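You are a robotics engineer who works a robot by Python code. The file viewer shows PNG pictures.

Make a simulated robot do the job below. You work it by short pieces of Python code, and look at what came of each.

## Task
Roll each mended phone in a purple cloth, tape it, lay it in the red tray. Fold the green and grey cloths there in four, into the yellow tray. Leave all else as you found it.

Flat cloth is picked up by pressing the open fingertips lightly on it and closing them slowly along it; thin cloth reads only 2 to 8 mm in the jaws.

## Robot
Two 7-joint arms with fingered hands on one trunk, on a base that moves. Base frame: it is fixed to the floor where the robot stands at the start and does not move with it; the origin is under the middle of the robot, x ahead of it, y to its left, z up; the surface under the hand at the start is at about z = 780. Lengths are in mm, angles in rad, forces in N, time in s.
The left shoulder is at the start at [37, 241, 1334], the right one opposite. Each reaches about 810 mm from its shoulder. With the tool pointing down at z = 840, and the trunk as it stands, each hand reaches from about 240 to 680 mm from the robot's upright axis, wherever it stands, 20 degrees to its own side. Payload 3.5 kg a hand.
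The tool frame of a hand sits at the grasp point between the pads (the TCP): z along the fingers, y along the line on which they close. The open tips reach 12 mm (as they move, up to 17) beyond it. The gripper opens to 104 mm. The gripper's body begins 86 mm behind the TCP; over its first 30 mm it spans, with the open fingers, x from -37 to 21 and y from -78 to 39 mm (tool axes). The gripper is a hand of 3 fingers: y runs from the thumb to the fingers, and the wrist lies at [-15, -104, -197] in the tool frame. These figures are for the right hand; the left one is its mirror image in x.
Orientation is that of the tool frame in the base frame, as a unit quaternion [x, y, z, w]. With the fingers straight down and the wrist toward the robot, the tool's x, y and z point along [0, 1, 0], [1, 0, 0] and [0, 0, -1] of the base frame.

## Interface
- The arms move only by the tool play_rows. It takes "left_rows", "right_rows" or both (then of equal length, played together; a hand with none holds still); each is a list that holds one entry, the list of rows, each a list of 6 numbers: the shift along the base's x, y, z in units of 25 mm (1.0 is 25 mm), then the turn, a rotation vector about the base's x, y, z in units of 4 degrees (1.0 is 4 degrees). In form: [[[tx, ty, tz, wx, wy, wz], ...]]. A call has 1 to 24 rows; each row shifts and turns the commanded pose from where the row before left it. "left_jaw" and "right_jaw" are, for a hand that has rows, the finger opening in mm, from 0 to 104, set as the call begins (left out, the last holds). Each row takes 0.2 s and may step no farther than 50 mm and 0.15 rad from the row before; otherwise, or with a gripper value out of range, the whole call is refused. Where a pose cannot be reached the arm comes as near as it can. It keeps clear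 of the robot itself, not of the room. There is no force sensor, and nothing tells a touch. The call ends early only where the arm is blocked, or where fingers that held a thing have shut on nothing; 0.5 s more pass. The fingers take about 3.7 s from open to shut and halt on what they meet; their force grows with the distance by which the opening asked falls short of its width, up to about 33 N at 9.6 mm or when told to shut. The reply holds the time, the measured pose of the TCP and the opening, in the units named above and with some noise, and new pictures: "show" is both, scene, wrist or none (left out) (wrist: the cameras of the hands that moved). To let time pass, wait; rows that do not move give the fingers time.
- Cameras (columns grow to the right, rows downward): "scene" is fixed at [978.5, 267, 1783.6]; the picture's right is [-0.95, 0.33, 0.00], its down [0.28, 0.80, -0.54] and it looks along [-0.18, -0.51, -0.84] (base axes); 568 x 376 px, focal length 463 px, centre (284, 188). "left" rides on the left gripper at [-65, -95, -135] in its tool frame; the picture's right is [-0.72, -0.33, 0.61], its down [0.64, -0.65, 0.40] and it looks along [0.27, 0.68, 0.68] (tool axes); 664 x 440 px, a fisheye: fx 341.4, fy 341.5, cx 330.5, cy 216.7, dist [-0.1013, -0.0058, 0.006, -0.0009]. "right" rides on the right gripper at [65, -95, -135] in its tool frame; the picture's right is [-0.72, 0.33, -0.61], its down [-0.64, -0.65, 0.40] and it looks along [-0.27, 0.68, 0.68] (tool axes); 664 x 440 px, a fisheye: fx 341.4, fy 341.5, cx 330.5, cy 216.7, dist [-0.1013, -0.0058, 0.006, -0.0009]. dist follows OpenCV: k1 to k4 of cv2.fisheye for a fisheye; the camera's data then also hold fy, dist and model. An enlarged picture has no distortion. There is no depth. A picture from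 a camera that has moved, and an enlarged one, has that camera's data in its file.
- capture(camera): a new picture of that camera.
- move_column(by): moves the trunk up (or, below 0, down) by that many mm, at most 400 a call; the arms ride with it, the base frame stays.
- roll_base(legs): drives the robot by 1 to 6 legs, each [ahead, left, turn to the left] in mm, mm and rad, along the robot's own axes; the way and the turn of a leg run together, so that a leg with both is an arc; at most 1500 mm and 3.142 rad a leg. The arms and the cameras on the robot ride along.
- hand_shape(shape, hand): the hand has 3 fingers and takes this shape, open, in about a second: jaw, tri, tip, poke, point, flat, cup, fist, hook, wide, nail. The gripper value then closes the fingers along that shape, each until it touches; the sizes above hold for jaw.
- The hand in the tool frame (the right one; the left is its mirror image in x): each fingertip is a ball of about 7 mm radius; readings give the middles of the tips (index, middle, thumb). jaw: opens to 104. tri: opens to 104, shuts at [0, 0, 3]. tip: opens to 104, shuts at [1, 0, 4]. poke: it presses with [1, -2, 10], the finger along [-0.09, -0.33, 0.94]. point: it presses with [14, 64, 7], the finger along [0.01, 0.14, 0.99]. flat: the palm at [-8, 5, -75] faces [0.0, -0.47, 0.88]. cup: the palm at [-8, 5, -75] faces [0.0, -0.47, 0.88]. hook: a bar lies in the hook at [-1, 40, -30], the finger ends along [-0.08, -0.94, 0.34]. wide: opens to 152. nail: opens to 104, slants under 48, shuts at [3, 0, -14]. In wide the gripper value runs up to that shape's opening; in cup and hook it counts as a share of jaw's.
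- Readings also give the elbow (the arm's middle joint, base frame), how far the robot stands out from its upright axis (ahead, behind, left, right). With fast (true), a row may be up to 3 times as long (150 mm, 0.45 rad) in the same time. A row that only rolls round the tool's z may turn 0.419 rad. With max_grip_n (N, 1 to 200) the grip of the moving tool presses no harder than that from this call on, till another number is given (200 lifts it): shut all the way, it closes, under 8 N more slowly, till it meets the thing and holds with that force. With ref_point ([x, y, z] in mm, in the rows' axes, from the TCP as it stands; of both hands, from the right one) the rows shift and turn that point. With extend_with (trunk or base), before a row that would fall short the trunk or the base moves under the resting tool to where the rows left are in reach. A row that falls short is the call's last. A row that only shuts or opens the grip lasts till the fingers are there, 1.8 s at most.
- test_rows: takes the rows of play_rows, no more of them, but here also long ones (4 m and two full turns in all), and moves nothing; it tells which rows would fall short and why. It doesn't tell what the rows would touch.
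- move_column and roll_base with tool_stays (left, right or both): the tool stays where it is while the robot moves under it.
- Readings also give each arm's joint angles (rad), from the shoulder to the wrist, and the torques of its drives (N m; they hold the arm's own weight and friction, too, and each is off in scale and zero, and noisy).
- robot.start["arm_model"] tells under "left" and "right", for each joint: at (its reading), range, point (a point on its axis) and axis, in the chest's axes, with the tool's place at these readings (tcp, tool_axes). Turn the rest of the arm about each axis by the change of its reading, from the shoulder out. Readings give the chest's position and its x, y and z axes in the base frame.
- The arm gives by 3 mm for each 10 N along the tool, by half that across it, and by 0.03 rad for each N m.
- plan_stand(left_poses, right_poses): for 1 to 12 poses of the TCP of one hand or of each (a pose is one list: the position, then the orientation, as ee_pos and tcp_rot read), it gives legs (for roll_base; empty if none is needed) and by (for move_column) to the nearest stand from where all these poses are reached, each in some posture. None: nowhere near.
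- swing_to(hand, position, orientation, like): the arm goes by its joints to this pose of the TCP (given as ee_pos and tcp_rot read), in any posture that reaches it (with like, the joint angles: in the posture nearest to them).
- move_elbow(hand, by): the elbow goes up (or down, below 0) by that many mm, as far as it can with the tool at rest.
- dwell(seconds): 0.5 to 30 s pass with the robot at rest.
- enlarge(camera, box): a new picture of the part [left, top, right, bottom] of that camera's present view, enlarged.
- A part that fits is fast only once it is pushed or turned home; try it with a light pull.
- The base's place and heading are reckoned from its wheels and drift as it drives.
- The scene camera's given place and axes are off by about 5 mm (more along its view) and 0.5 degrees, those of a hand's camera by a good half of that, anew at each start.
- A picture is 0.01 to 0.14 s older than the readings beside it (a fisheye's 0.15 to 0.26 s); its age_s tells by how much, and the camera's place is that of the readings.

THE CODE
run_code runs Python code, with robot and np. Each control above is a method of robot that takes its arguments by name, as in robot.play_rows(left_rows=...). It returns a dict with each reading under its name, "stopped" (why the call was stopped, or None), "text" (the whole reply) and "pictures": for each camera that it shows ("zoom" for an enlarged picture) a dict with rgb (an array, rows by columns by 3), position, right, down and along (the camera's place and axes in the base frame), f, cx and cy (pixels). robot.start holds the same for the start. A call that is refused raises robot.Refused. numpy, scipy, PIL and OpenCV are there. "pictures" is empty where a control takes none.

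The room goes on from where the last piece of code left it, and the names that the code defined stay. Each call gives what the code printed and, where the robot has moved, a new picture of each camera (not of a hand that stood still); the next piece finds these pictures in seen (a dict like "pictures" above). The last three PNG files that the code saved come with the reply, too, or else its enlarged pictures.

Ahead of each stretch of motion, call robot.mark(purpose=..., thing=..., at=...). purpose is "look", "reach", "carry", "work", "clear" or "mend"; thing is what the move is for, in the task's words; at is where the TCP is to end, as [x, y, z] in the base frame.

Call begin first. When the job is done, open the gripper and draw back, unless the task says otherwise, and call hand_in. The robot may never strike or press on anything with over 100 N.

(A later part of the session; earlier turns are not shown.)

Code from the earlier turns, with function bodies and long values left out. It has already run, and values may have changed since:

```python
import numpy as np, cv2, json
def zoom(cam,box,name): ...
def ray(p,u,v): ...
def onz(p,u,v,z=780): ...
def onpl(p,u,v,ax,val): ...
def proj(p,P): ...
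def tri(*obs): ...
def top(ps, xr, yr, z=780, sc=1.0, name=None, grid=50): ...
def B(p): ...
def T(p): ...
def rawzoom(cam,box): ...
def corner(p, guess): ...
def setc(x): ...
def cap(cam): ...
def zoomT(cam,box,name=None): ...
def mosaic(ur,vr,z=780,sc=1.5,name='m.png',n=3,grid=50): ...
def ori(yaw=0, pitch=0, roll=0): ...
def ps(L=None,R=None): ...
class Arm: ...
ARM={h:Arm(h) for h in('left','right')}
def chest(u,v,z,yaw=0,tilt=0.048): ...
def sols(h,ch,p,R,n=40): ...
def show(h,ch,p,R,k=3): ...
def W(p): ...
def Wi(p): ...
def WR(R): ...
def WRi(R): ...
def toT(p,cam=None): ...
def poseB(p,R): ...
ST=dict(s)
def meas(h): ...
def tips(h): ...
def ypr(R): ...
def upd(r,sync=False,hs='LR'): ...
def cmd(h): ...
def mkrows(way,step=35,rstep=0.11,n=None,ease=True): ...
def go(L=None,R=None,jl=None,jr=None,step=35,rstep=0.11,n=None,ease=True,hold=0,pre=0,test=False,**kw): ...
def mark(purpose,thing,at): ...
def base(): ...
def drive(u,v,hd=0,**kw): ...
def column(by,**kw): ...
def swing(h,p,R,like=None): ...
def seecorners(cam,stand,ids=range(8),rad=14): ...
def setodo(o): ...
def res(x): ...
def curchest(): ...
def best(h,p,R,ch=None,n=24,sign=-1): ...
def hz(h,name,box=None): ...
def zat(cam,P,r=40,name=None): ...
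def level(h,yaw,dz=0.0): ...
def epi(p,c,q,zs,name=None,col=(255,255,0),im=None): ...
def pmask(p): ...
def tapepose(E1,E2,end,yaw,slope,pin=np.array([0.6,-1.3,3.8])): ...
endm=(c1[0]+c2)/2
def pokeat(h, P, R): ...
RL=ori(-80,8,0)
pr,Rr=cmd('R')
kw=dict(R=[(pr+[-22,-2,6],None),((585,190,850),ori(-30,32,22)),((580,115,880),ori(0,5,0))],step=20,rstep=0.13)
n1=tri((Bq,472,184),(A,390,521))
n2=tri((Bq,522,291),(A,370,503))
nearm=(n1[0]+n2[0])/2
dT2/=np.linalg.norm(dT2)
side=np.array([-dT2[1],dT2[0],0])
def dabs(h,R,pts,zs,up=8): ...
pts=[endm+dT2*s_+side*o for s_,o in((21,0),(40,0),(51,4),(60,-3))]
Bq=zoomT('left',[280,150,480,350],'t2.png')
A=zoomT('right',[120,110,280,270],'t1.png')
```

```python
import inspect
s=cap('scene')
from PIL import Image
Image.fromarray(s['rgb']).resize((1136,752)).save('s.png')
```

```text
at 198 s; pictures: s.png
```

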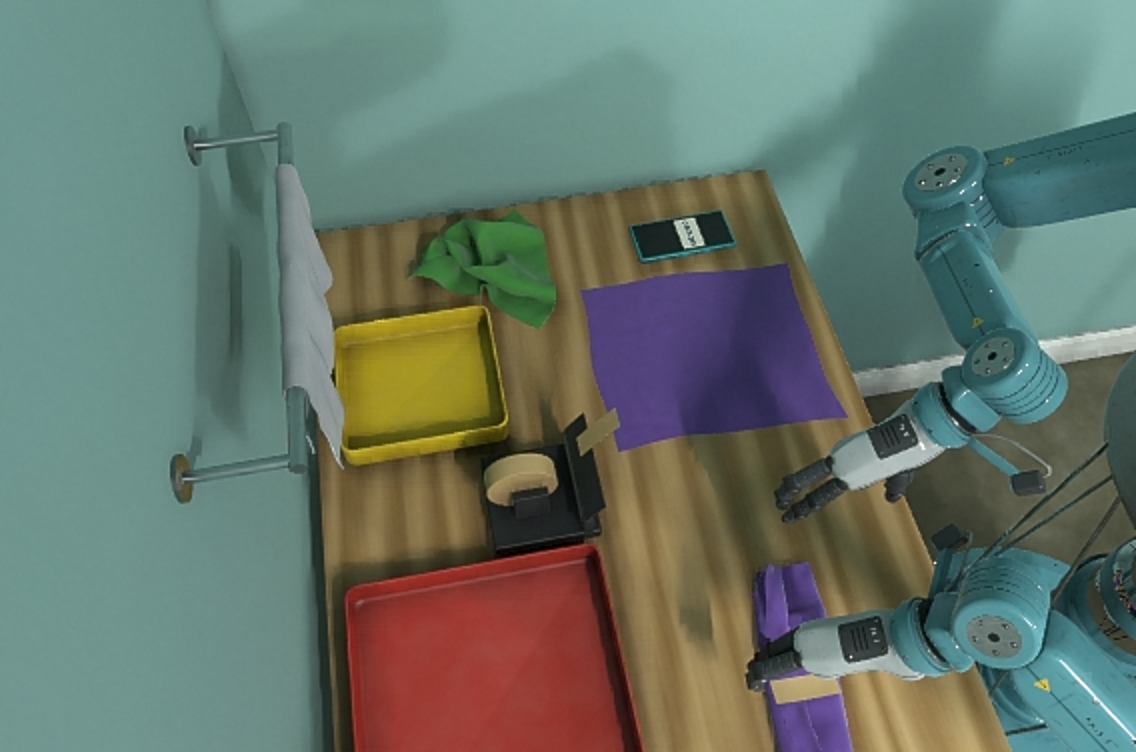

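```python
pl=cap('left');pr=cap('right')
Image.fromarray(np.vstack([pl['rgb'],pr['rgb']])).save('h.png')
top([pl],(540,760),(40,360),788,3,'t.png',20)
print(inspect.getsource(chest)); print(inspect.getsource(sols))
print(ps(L=[((1005,180,800),ori(0,10))]))
print(ps(L=[((1005,180,800),ori(0,0))]))
print(ps(L=[((900,180,800),ori(0,0))]))
print(ST['text'] if 'text' in ST else ST.keys())
```

```text
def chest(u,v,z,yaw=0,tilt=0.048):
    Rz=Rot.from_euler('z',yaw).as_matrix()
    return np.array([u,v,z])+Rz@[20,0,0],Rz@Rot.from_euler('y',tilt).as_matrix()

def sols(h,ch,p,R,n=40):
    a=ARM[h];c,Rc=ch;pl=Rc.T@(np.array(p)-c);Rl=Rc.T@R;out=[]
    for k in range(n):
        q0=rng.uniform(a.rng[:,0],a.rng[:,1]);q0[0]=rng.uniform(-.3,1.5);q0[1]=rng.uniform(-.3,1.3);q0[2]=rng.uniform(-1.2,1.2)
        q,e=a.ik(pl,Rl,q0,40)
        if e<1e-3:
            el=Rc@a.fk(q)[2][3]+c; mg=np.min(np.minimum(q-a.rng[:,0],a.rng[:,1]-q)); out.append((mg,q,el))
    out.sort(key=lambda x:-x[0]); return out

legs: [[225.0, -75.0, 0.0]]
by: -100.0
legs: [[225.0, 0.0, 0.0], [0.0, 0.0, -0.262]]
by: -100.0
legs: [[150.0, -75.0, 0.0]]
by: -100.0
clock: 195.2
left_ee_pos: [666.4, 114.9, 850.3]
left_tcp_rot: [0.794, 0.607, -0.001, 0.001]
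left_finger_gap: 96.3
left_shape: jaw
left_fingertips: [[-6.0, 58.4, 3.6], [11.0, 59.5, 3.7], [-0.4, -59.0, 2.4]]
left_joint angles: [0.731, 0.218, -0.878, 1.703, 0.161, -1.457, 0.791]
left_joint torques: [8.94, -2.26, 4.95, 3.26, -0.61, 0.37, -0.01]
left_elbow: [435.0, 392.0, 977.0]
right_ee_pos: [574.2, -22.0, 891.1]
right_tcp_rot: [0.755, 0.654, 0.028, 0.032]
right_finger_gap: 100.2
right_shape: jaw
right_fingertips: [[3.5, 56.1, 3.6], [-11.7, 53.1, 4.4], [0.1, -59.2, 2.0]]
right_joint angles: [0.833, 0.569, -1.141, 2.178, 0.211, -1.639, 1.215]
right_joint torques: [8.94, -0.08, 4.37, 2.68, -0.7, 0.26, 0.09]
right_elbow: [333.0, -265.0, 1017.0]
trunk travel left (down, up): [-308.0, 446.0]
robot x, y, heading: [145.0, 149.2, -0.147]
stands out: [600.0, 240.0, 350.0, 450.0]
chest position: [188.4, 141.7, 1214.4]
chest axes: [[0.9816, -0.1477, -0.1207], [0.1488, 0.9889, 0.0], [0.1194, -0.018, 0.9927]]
at 201 s; pictures: scene, h.png, t.png
```

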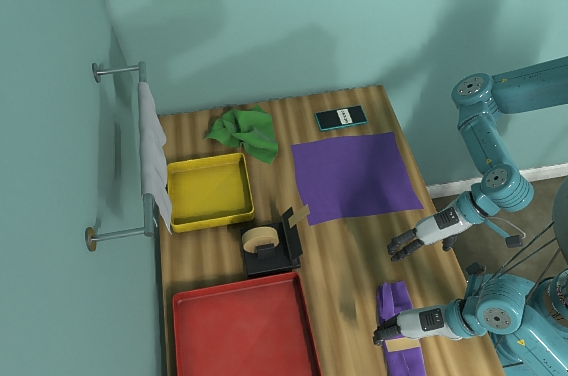

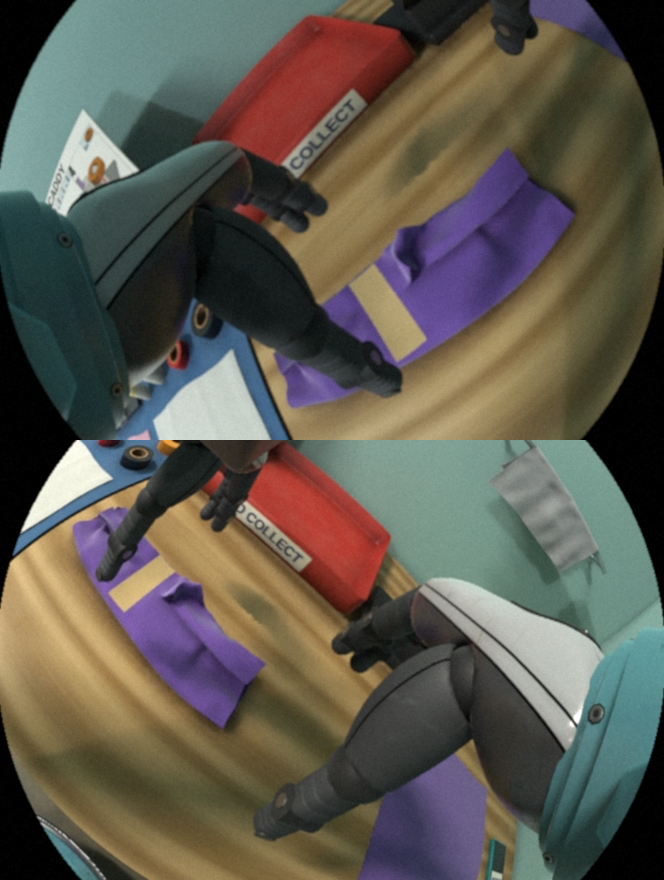

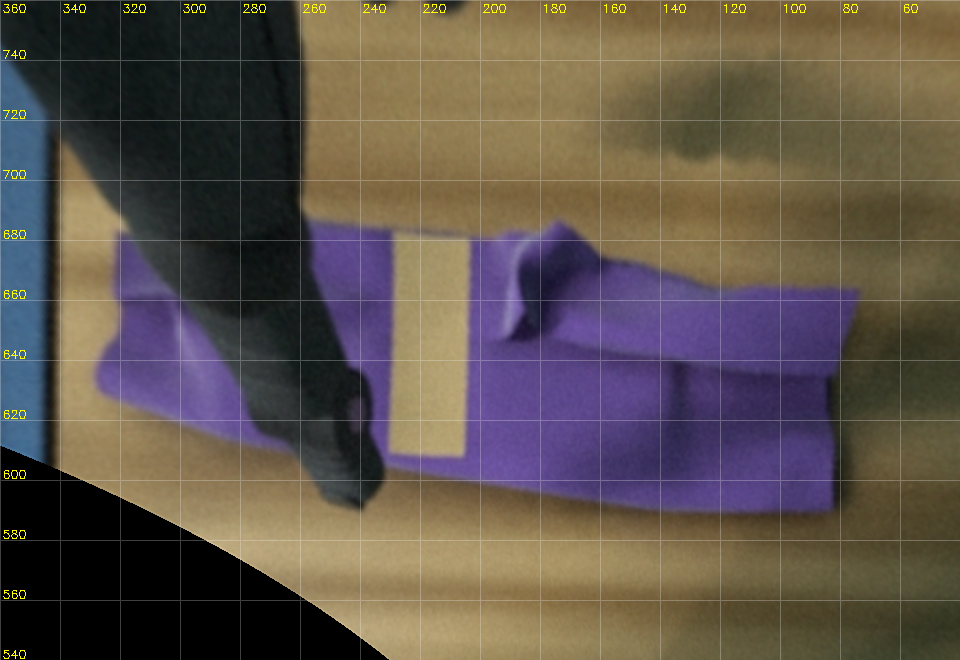

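```python
mark('reach','taped phone parcel',(642,208,791.5))
go(L=[((642,208,791.6),ori(-7,0.6))],jl=93,n=5)
go(L=[((642,208,791.6),None)],jl=0,n=1,hold=4,max_grip_n=20)
print(ST['left_fingertips'])
hz('L','l.png',[200,100,520,420])
```

```text
L [641.6 208.1 791.5] [-7.2  0.4 -0.2] err [-0.4  0.1 -0.1] gap 93.0 tipz [780.1 781.  780.6] elb [356. 448. 963.] q [ 0.66  0.21 -0.91  1.57  0.09 -1.28  0.82]
L [641.3 208.  791.8] [-7.2  0.4 -0.2] err [-0.7  0.   0.2] gap 65.7 tipz [781.7 781.  781. ] elb [356. 448. 963.] q [ 0.66  0.21 -0.91  1.58  0.09 -1.28  0.82]
[[-5.5, 34.5, 3.4], [12.3, 35.5, 4.0], [-1.0, -46.6, 3.5]]
at 206 s; pictures: scene, left, l.png
```

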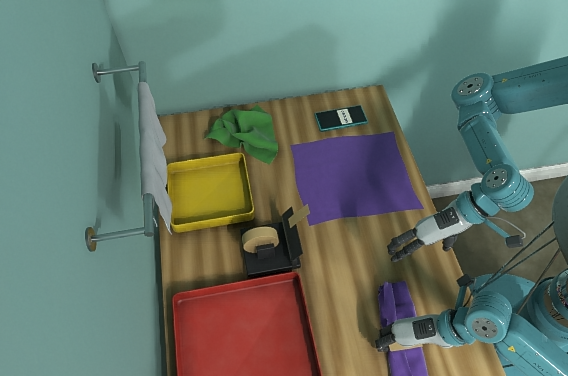

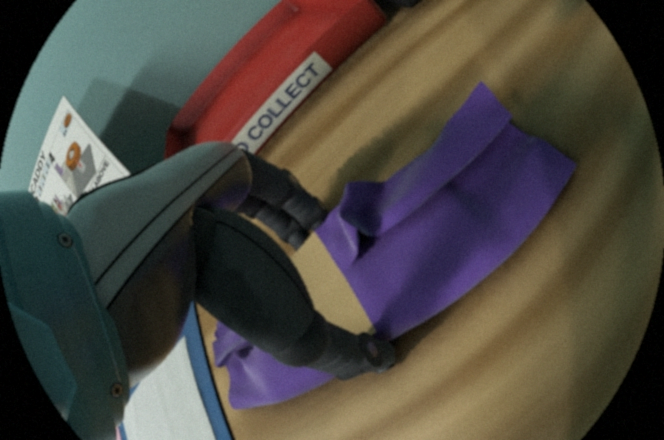

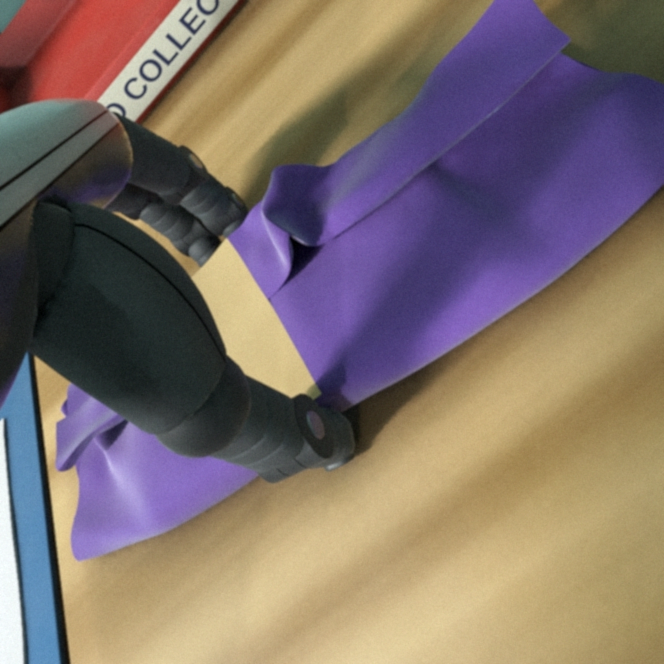

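```python
mark('carry','taped phone parcel',(1005,195,800))
go(L=[((643,208,822),None)],n=5)
print(ST['left_fingertips'])
hz('L','l.png',[200,100,520,420]); zat('right',(640,208,810),130,'r.png')
```

```text
L [642.5 208.1 822. ] [-7.2  0.4 -0.2] err [-0.5  0.1  0. ] gap 65.7 tipz [811.9 811.2 811.2] elb [364. 449. 969.] q [ 0.69  0.21 -0.89  1.65  0.12 -1.37  0.8 ]
[[-5.5, 34.5, 3.4], [12.3, 35.5, 4.0], [-1.0, -46.6, 3.5]]
at 208 s; pictures: scene, left, l.png, r.png
```

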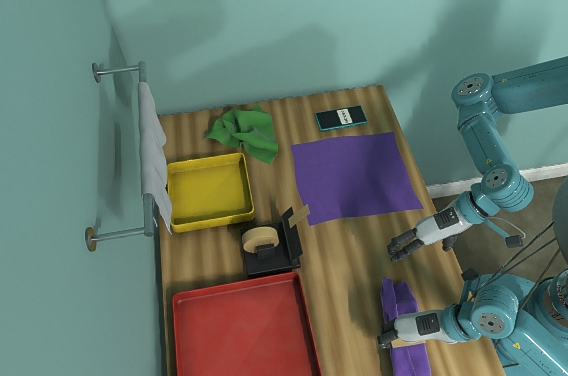

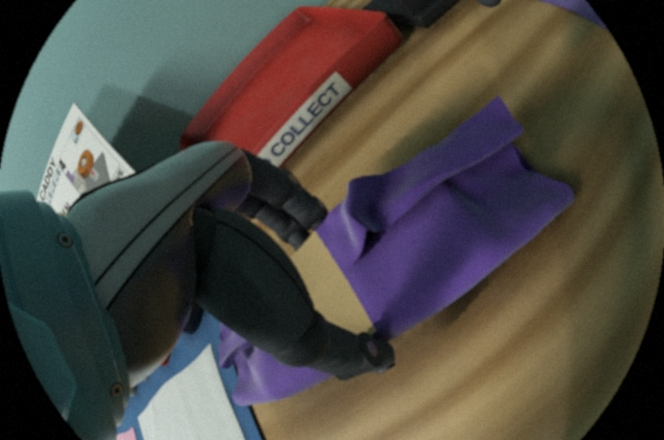

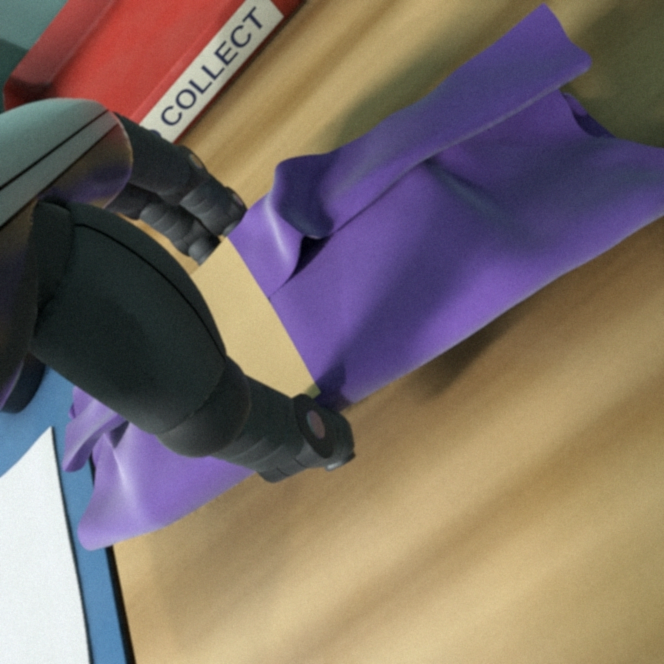

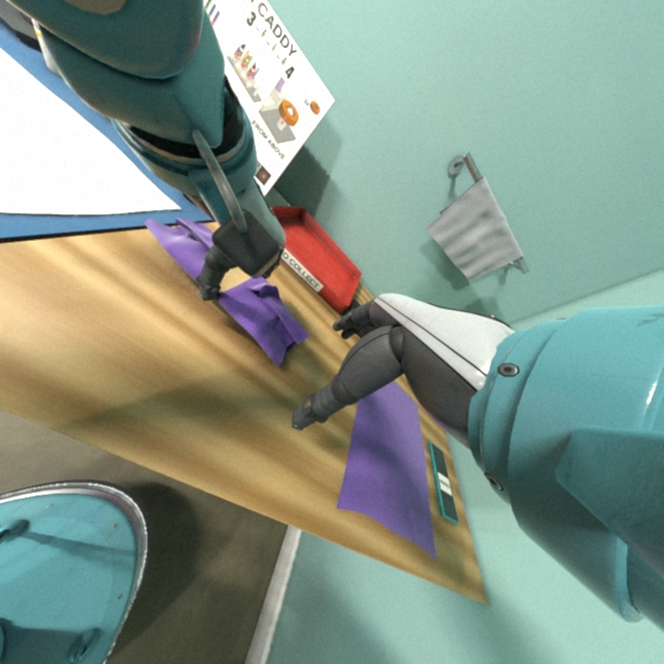

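```python
best('L',(1004,185,797),ori(0,5),chest(237+76,90,1114,0,0.2))
go(L=[((690,240,930),ori(-3,2)),((715,263,985),ori(0,3))],R=[((535,50,1000),ori(0,5))],step=35)
column(-100)
s=cap('scene');Image.fromarray(s['rgb']).resize((1136,752)).save('s.png')
```

```text
L (1004, 185, 797) [0. 5. 0.] (np.float64(0.52), array([ 1.45,  0.12, -1.34,  0.76,  0.7 , -0.91,  0.82]), array([ 642.,  338., 1022.]))
L [714.6 262.8 985.1] [ 0.   2.6 -0.1] err [-0.4 -0.2  0.1] gap 65.7 tipz [976.3 975.7 972.5] elb [ 433.  455. 1040.] q [ 1.    0.22 -0.7   1.66  0.29 -1.66  0.71]
R [ 535.6   49.5 1001.2] [-0.1  4.8 -0.1] err [ 0.6 -0.5  1.2] gap 99.3 tipz [995.8 995.5 987.7] elb [ 407. -218. 1068.] q [ 1.07  0.57 -1.04  2.43  0.52 -1.97  1.29]
L [714.  262.7 886.2] [-0.1  2.9 -0.2] err [0. 0. 0.] gap 65.7 tipz [877.5 876.9 873.4] elb [437. 418. 898.] q [ 0.93  0.09 -0.51  1.82  0.08 -1.79  0.54]
R [538.6  49.9 892.9] [-0.1  3.3 -0.1] err [0. 0. 0.] gap 99.3 tipz [885.9 885.6 881. ] elb [ 441. -220.  970.] q [ 1.19  0.58 -1.12  2.51  0.55 -2.02  1.4 ]
chest [ 199.  168. 1114.] [0.9663, -0.1454, -0.2126] [-208.0, 546.0]
at 211 s; pictures: scene, right, left, s.png
```

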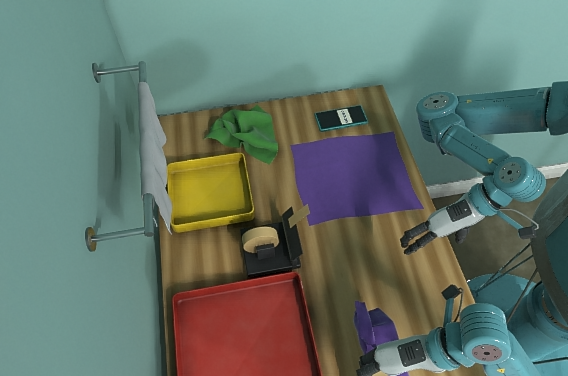

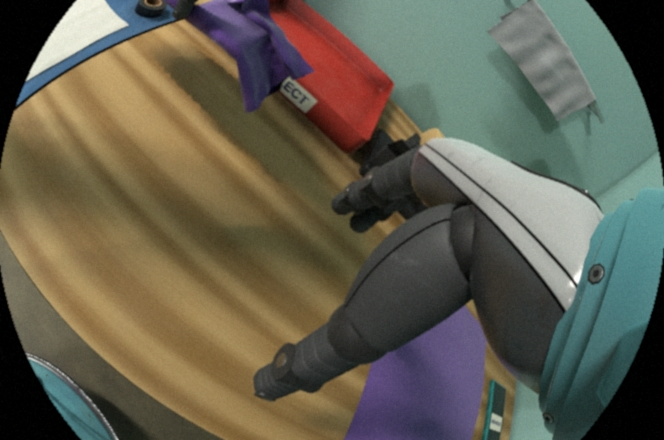

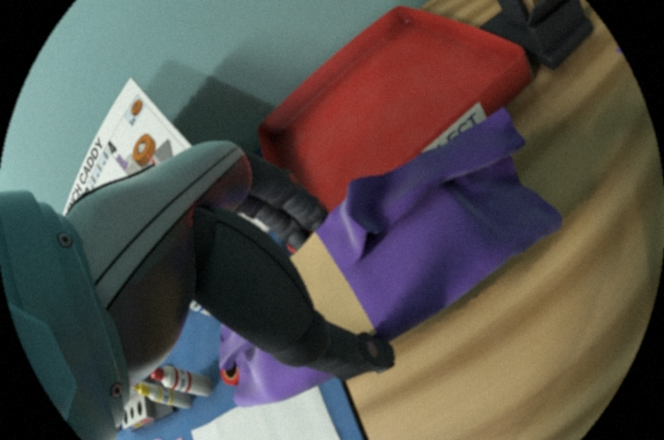

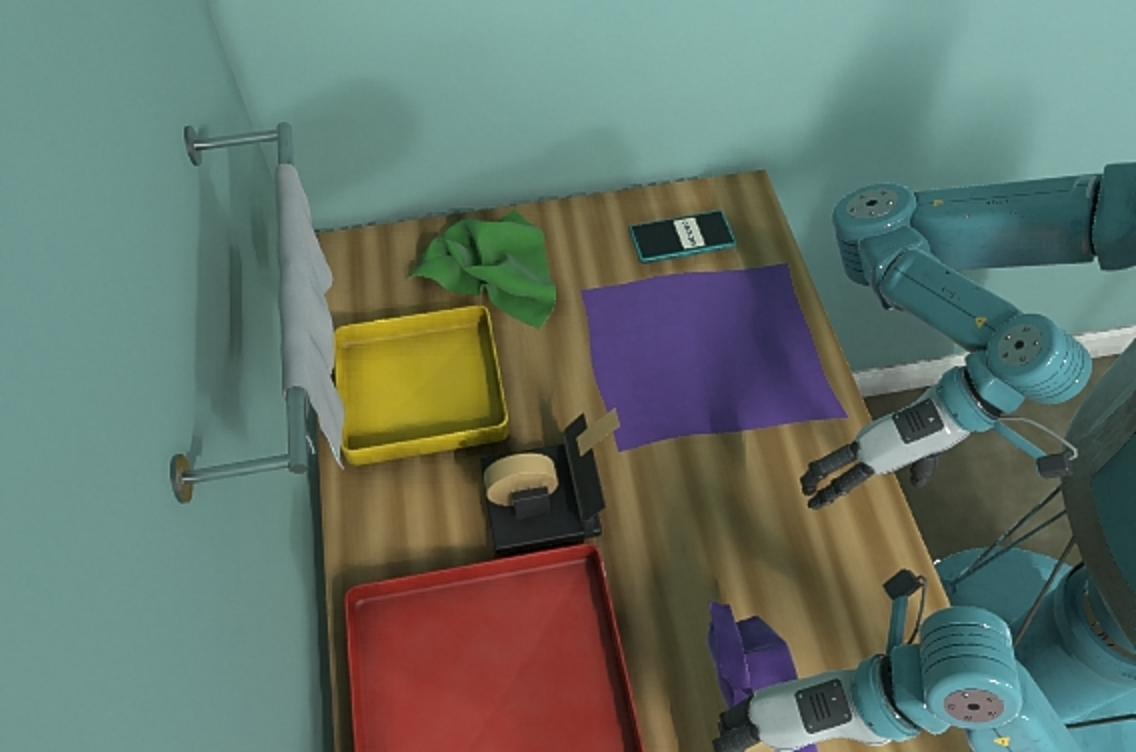

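```python
drive(237,88)
print(go(L=[((930,184,890),ori(0,4)),((1004,185,850),ori(0,4)),((1004,185,798),ori(0,4))],test=True))
s=cap('scene');Image.fromarray(s['rgb']).resize((1136,752)).save('s.png')
```

```text
L [827.  184.9 884.5] [ 0.5  2.6 -0.2] err [0. 0. 0.] gap 65.7 tipz [875.7 875.1 871.9] elb [548. 338. 898.] q [ 0.93  0.09 -0.51  1.81  0.08 -1.79  0.54]
R [654.  -29.5 891.2] [ 0.4  3.2 -0.2] err [0. 0. 0.] gap 99.3 tipz [884.1 883.8 879.4] elb [ 558. -300.  970.] q [ 1.18  0.59 -1.12  2.51  0.55 -2.02  1.4 ]
base [236.464  89.724   0.001] chest [ 312.   86. 1114.] [0.9673, -0.1371, -0.2135]
9 rows: every row is in reach
True
at 216 s; pictures: scene, right, left, s.png
```

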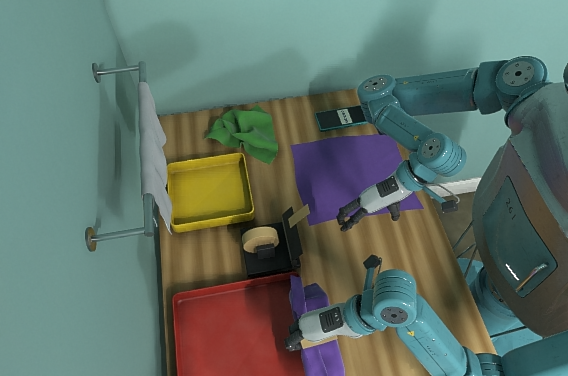

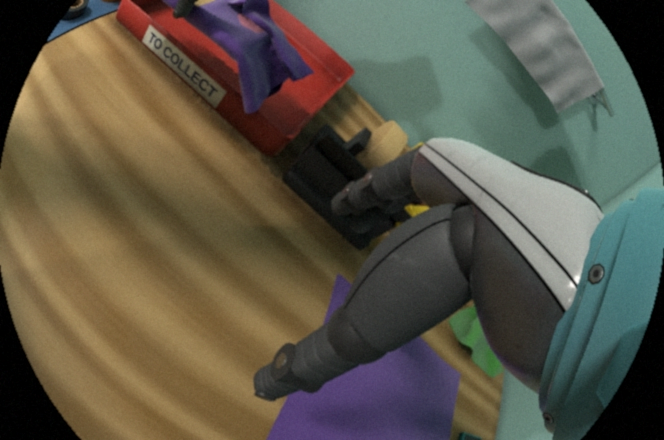

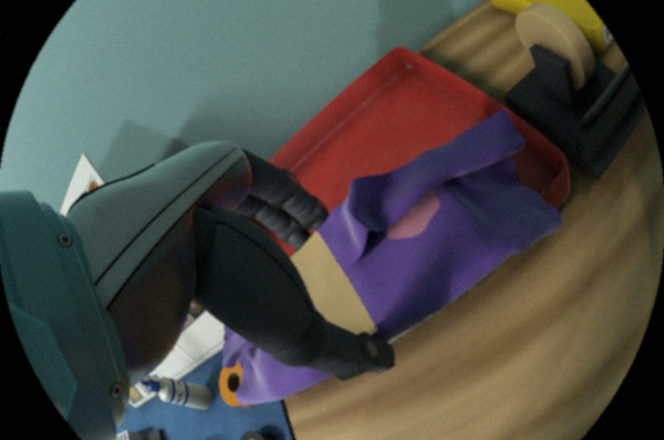

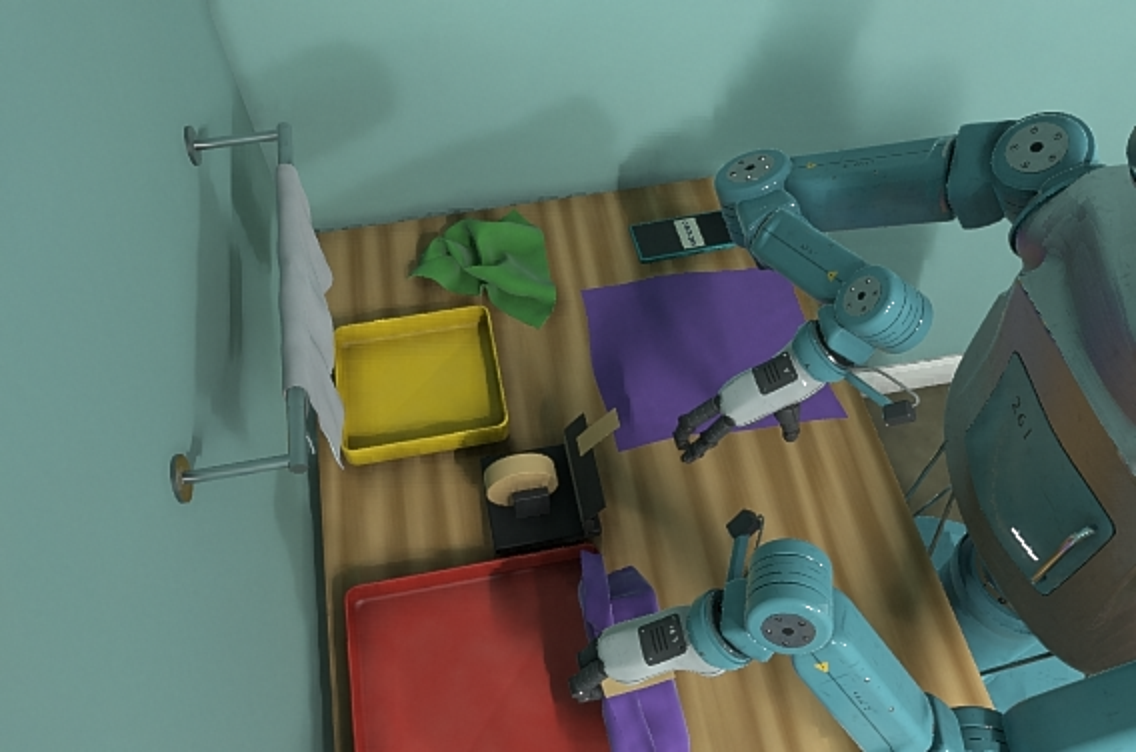

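```python
zoomT('left',[300,90,580,370],'l.png'); zoomT('right',[140,0,340,160],'r.png'); zat('scene',(827,150,880),80,'z.png')
```

```text
at 216 s; pictures: l.png, r.png, z.png
```

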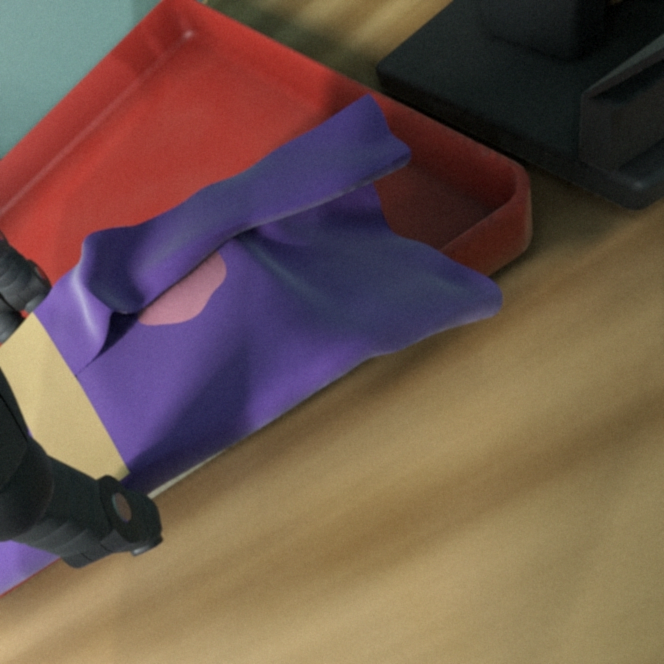

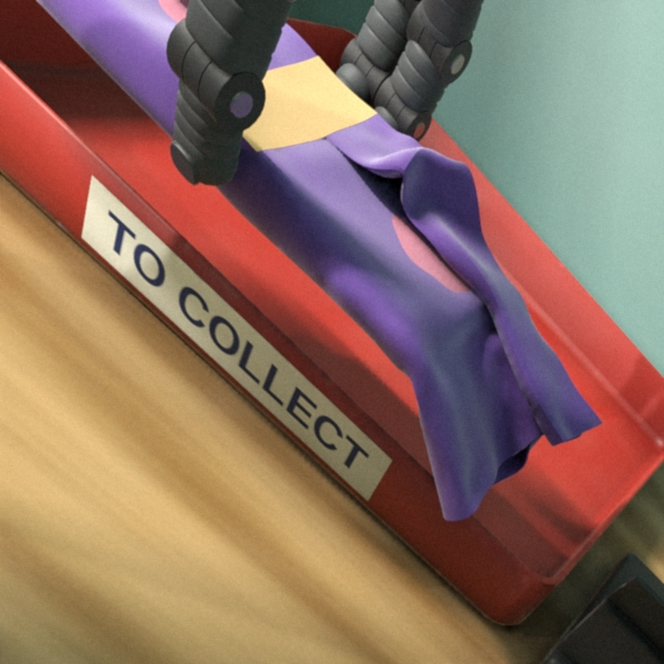

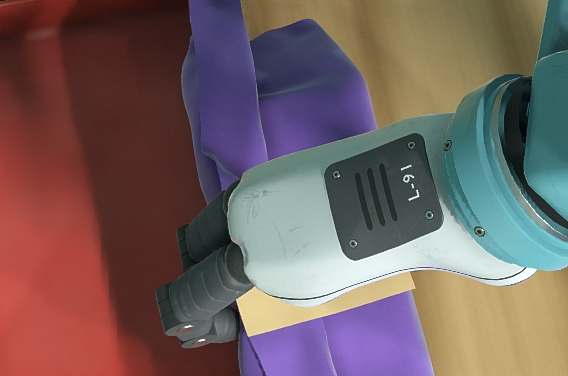

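```python
go(L=[((940,184,886),ori(0,3)),((998,184,860),ori(0,3)),((1004,184,825),ori(0,3))],step=30)
go(L=[((1004,184,797.5),ori(0,2.5))],n=4)
zoomT('left',[180,60,600,440],'l.png'); zat('scene',(1000,150,790),120,'z.png')
```

```text
L [1003.8  184.5  824.9] [ 0.1  3.  -0. ] err [-0.2  0.5 -0.1] gap 65.7 tipz [816.2 815.8 812. ] elb [ 623.  287. 1036.] q [ 1.48 -0.06 -0.85  0.45  0.47 -0.94  0.49]
L [1001.1  184.4  802. ] [-0.1  2.6  0. ] err [-2.9  0.4  4.5] gap 65.7 tipz [793.  792.6 789.4] elb [ 621.  271. 1039.] q [ 1.48 -0.11 -0.82  0.3   0.46 -0.84  0.45]
at 220 s; pictures: scene, left, l.png, z.png
```

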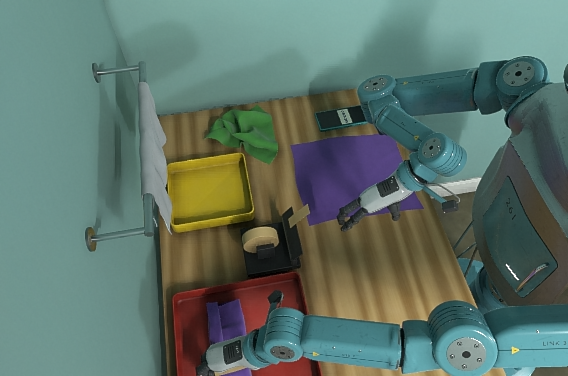

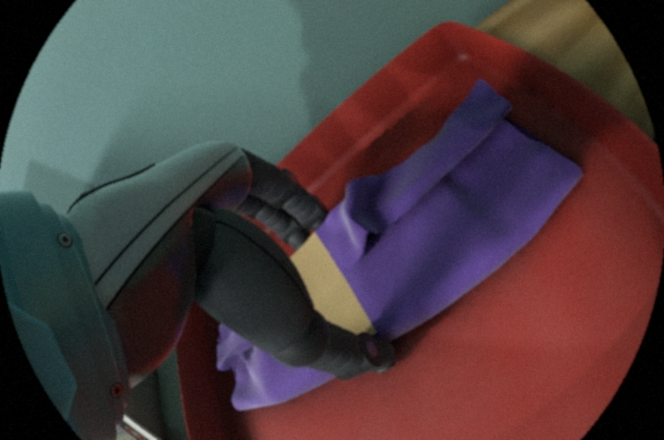

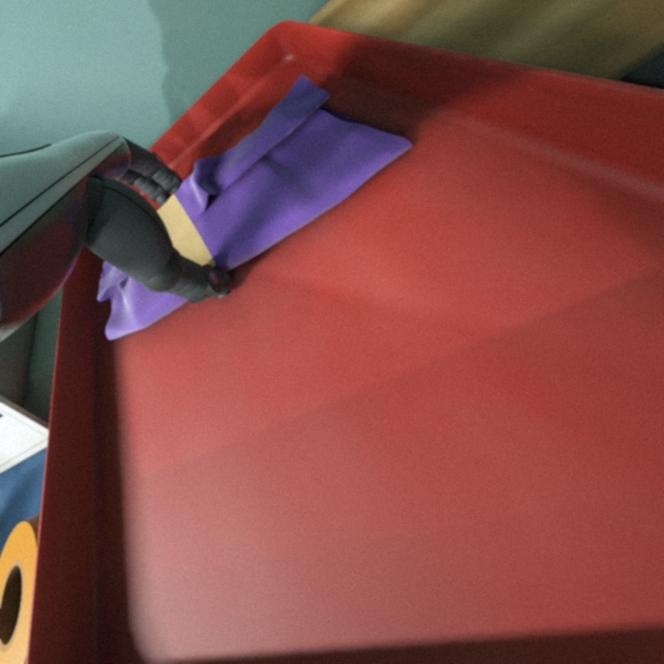

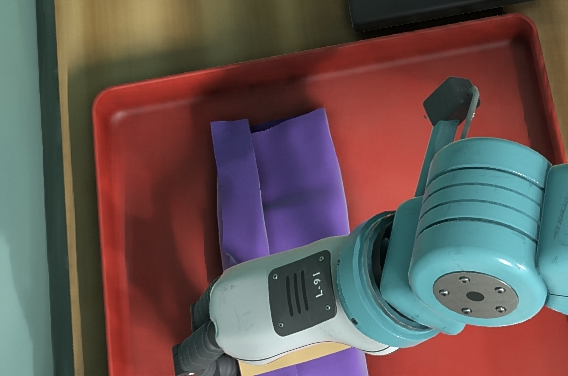

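```python
print(ST['left_joint torques'],ST['chest position'])
a=zoomT('left',[530,120,630,220],'l.png'); b=zat('scene',(960,65,788),30,'z.png')
```

```text
[14.64, -1.38, 2.53, 2.96, -0.28, 0.69, 0.06] [321.8, 39.7, 1113.6]
at 220 s; pictures: l.png, z.png
```

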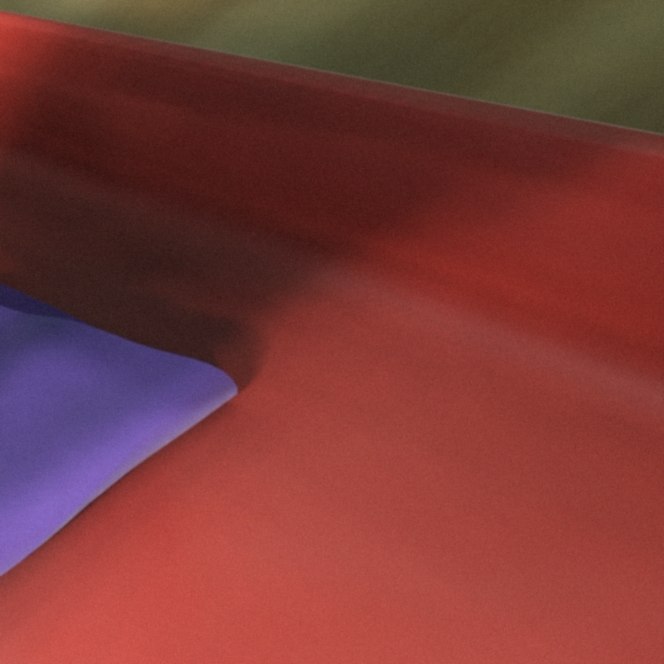

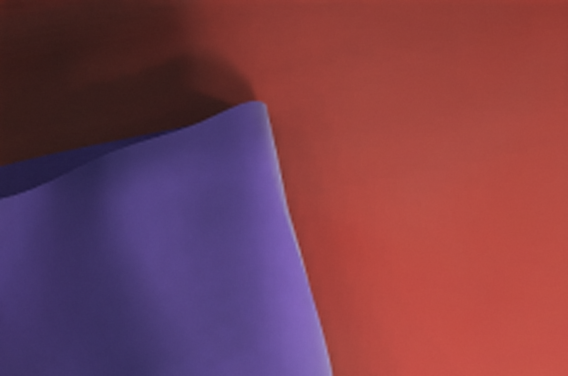

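```python
print(tri((a,237,388),(b,265,103)))
go(L=[((995,184,796.3),ori(0,2.5))],n=3)
print(ST['left_joint torques'])
```

```text
(array([961.1,  51.6, 788.9]), [0.4, 0.4])
L [992.3 184.7 799.6] [-0.1  2.7  0.1] err [-2.7  0.7  3.3] gap 65.7 tipz [790.7 790.3 786.9] elb [ 619.  300. 1017.] q [ 1.42 -0.01 -0.94  0.55  0.5  -0.94  0.56]
[14.11, -1.28, 4.19, 2.82, -0.38, 0.55, 0.01]
at 221 s; pictures: scene, left
```

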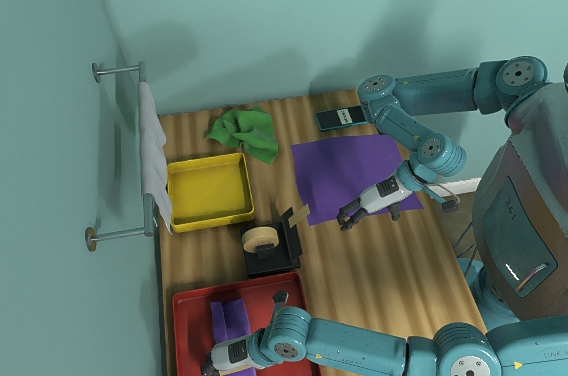

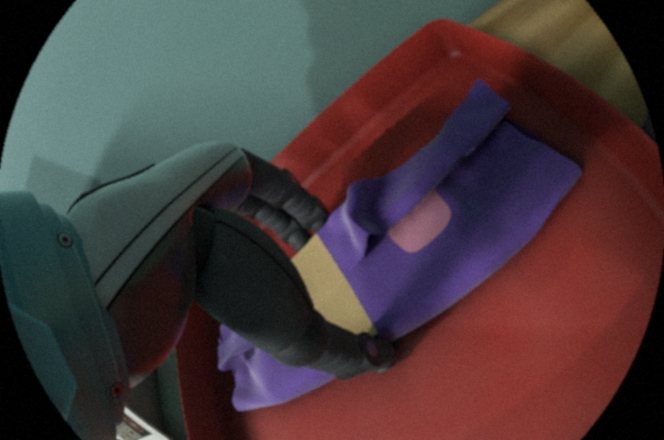

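```python
go(L=[((994,184,795),ori(0,2.0))],n=2)
print(ST['left_joint torques'])
mark('clear','taped phone parcel',(960,184,900))
go(L=[((992,184,796),ori(0,2.0))],jl=88,n=1,hold=3)
zoomT('left',[300,60,600,360],'l.png')
```

```text
L [991.3 185.2 799.2] [0.  2.1 0.1] err [-2.7  1.2  4.2] gap 65.7 tipz [789.9 789.5 787. ] elb [ 619.  299. 1018.] q [ 1.42 -0.01 -0.94  0.54  0.51 -0.94  0.56]
[14.29, -1.95, 3.84, 2.63, -0.35, 0.53, 0.02]
L [989.2 184.7 800.3] [0.  2.1 0.1] err [-2.8  0.7  4.3] gap 88.5 tipz [791.2 791.7 788.5] elb [ 619.  303. 1015.] q [ 1.41  0.   -0.94  0.58  0.5  -0.96  0.57]
at 223 s; pictures: scene, left, l.png
```

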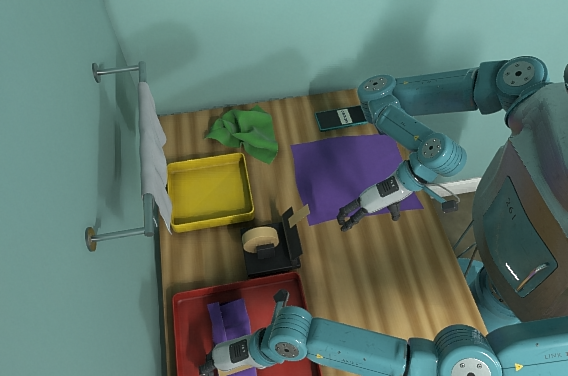

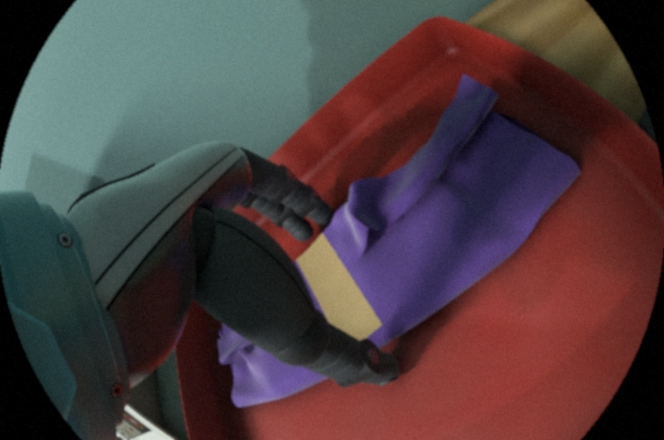

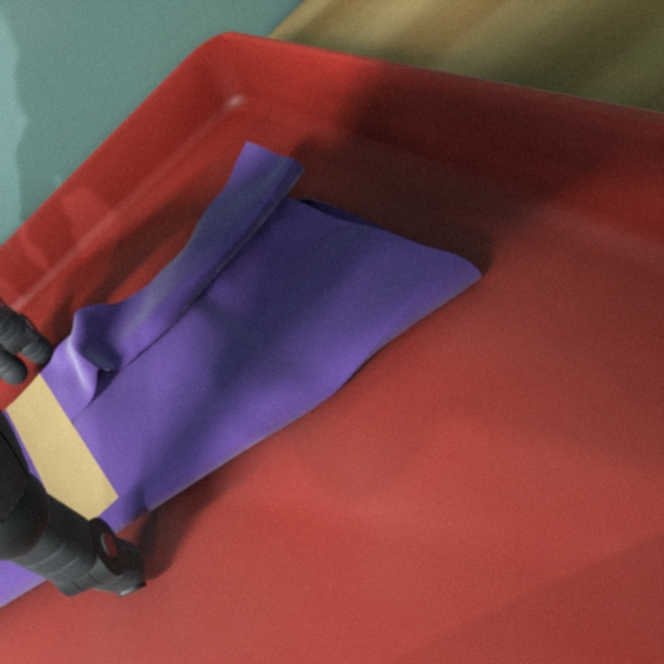

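```python
go(L=[((985,184,850),ori(0,2)),((930,175,900),ori(0,2)),((830,130,905),ori(0,0))],step=35)
zat('scene',(990,150,790),130,'z.png')
pl=cap('left'); top([pl],(800,1120),(0,360),790,2.5,'t.png',20)
c=75
for ch in [chest(120+76,75,1114,0,0.215),chest(150+44,75,1214,0,0.12)]:
    print('---')
    best('L',(620,-112,792),ori(0,0),ch,12);best('L',(620,185,792),ori(0,0),ch,12)
    best('R',(602,-411,792),ori(-90,0),ch,12)
    best('R',(590,c,792),ori(0,0),ch,12)
    best('R',(481,c-75,792),ori(90,0),ch,12);best('L',(481,c+75,792),ori(-90,0),ch,12)
    best('L',(600,c+35,815),ori(0,-40),ch,12)
    best('R',(585,c-22,817),ori(0,50),ch,12);best('R',(600,c-22,830),ori(0,-30),ch,12)
    best('R',(750,c-75,792),ori(90,0),ch,12)
    best('R',(785,-79,897),ori(0,39),ch,12);best('R',(846,-79,925),ori(0,20),ch,12)
print(ARM['right'].rng)
```

```text
L [827.6 131.2 909.3] [0.2 0.4 0.1] err [-2.4  1.2  4.3] gap 88.5 tipz [898.6 899.2 899. ] elb [605. 368. 984.] q [ 1.3   0.22 -0.95  1.68  0.48 -1.76  0.97]
---
L (620, -112, 792) [ 0. -0.  0.] (np.float64(0.04), array([ 1.36, -0.37, -1.55,  1.19,  0.49, -1.57,  1.54]), array([483., 181., 998.]))
L (620, 185, 792) [ 0. -0.  0.] (np.float64(0.28), array([ 0.77,  0.46, -0.89,  2.15,  0.21, -1.73,  0.99]), array([398., 430., 881.]))
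R (602, -411, 792) [-90.  -0.   0.] (np.float64(0.11), array([ 0.79,  1.11, -0.71,  1.84,  0.61, -1.9 ,  2.01]), array([ 335., -428.,  996.]))
R (590, 75, 792) [ 0. -0.  0.] (np.float64(0.23), array([ 0.42, -0.17, -0.72,  2.02, -0.42, -1.77,  0.55]), array([318., -95., 827.]))
R (481, 0, 792) [90. -0.  0.] (np.float64(0.23), array([ 0.94,  0.79, -1.11,  2.29,  1.2 , -1.16, -0.3 ]), array([ 397., -363.,  946.]))
L (481, 150, 792) [-90.  -0.   0.] (np.float64(0.23), array([ 1.43,  0.86, -1.66,  2.29,  1.25, -0.82, -0.15]), array([ 440.,  525., 1031.]))
L (600, 110, 815) [  0. -40.   0.] None
R (585, 53, 817) [ 0. 50.  0.] (np.float64(0.44), array([ 0.56,  0.34, -1.43,  2.07, -1.11, -1.52,  1.37]), array([ 339., -239.,  834.]))
R (600, 53, 830) [  0. -30.   0.] (np.float64(0.37), array([ 1.52,  0.3 , -1.43,  1.69,  1.2 , -1.63,  1.35]), array([ 522., -228., 1035.]))
R (750, 0, 792) [90. -0.  0.] (np.float64(0.72), array([ 1.5 ,  0.32, -1.42,  0.91,  1.9 , -1.13, -1.16]), array([ 520., -233., 1030.]))
R (785, -79, 897) [ 0. 39.  0.] (np.float64(0.56), array([ 0.64,  0.29, -0.49,  1.95, -0.25, -1.05,  0.65]), array([ 379., -238.,  853.]))
R (846, -79, 925) [ 0. 20.  0.] (np.float64(0.76), array([ 1.29,  0.47, -0.94,  1.57,  0.35, -1.24,  0.86]), array([ 489., -281.,  991.]))
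---
L (620, -112, 792) [ 0. -0.  0.] None
L (620, 185, 792) [ 0. -0.  0.] (np.float64(0.58), array([ 1.02,  0.61, -1.57,  1.93,  0.26, -1.34,  1.51]), array([ 441.,  464., 1048.]))
R (602, -411, 792) [-90.  -0.   0.] (np.float64(0.24), array([ 0.3 ,  0.47, -0.01,  1.63, -0.18, -1.77,  1.46]), array([ 310., -303.,  952.]))
R (590, 75, 792) [ 0. -0.  0.] (np.float64(0.48), array([ 1.03,  0.27, -1.64,  1.81,  0.24, -1.53,  1.62]), array([ 468., -217., 1026.]))
R (481, 0, 792) [90. -0.  0.] (np.float64(0.46), array([ 0.23,  0.46, -0.61,  2.06,  0.92, -1.39, -0.79]), array([ 288., -285.,  938.]))
L (481, 150, 792) [-90.  -0.   0.] (np.float64(0.46), array([ 0.76,  0.77, -1.3 ,  2.06,  1.08, -0.9 , -0.45]), array([ 381.,  507., 1028.]))
L (600, 110, 815) [  0. -40.   0.] (np.float64(0.42), array([ 1.1 ,  0.22, -1.29,  1.35,  1.03, -1.59,  1.05]), array([ 488.,  355., 1051.]))
R (585, 53, 817) [ 0. 50.  0.] (np.float64(0.41), array([ 0.59,  0.31, -1.69,  1.71, -1.08, -1.59,  1.78]), array([ 364., -230.,  946.]))
R (600, 53, 830) [  0. -30.   0.] None
R (750, 0, 792) [90. -0.  0.] (np.float64(0.38), array([ 1.11, -0.02, -0.45,  0.42,  1.03, -1.3 , -1.53]), array([ 500., -148., 1068.]))
R (785, -79, 897) [ 0. 39.  0.] (np.float64(0.78), array([ 0.57,  0.47, -0.81,  1.73, -0.48, -0.88,  1.17]), array([ 373., -282.,  969.]))
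R (846, -79, 925) [ 0. 20.  0.] (np.float64(0.87), array([ 1.08,  0.47, -1.08,  1.45,  0.22, -1.02,  1.01]), array([ 472., -280., 1063.]))
[[-1.1519  2.9671]
 [-0.4014  2.5656]
 [-2.5656  2.5656]
 [ 0.0349  2.5133]
 [-2.8623  2.8623]
 [-2.0071  2.0071]
 [-3.002   3.002 ]]
at 225 s; pictures: scene, left, z.png, t.png
```

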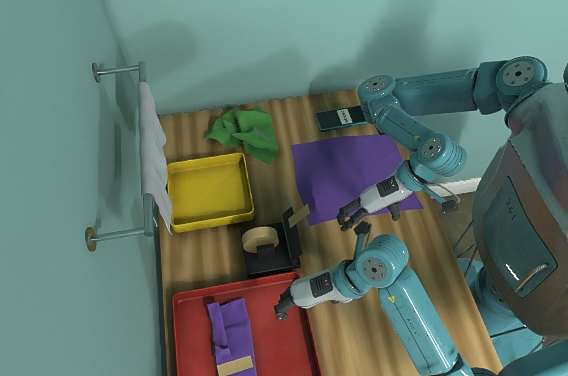

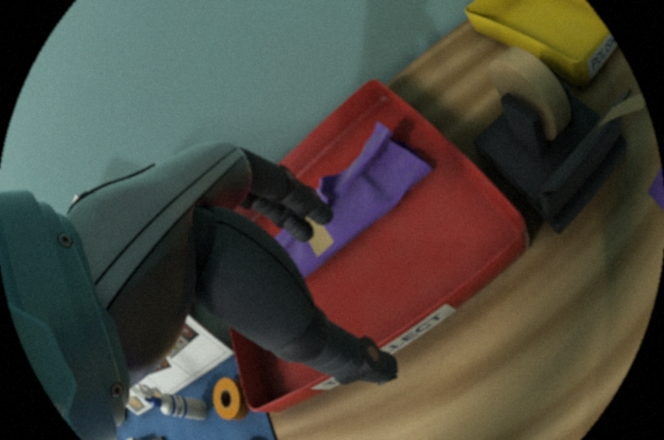

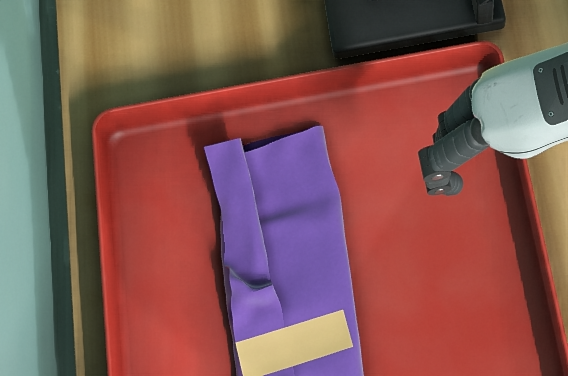

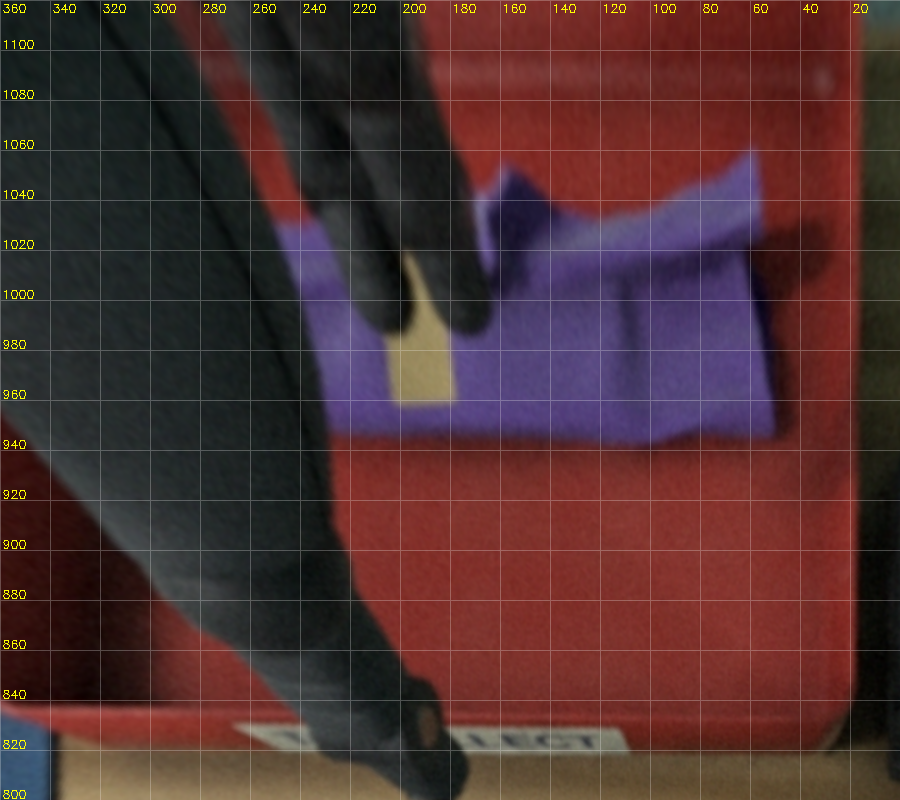

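```python
mark('reach','second purple cloth',(620,-108,792))
column(86)
drive(148,74)
seecorners('right',2,[0,1,4,5]); seecorners('left',2,[0,1,4,5])
s=cap('scene');Image.fromarray(s['rgb']).resize((1136,752)).save('s.png')
```

```text
L [828.  130.8 993.9] [0.  0.2 0.1] err [0. 0. 0.] gap 88.5 tipz [983.1 983.6 983.8] elb [ 563.  320. 1041.] q [ 1.09  0.04 -0.68  1.54  0.22 -1.75  0.7 ]
R [654.4 -29.5 976.2] [ 0.4  3.1 -0.3] err [0. 0. 0.] gap 99.3 tipz [969.  968.8 964.4] elb [ 516. -284. 1024.] q [ 0.96  0.52 -0.94  2.41  0.44 -2.01  1.18]
chest [ 284.   86. 1200.] [0.9813, -0.1391, -0.133] [-294.0, 460.0]
L [739.2 115.7 995.2] [0.2 0.2 0.1] err [0. 0. 0.] gap 88.5 tipz [984.4 984.9 985.1] elb [ 474.  304. 1042.] q [ 1.09  0.04 -0.69  1.54  0.22 -1.76  0.7 ]
R [565.6 -44.4 977.2] [ 0.4  3.2 -0.2] err [0. 0. 0.] gap 99.3 tipz [970.1 969.8 965.4] elb [ 427. -299. 1024.] q [ 0.96  0.52 -0.94  2.41  0.45 -2.01  1.18]
base [147.105  72.434   0.004] chest [ 195.   70. 1200.] [0.9814, -0.1386, -0.1328]
right 0 [-1.7  0.6  1. ] True
right 5 [-7.1  2.2  1. ] True
left 0 [0.3 1.2 1. ] True
at 228 s; pictures: scene, right, left, s.png
```

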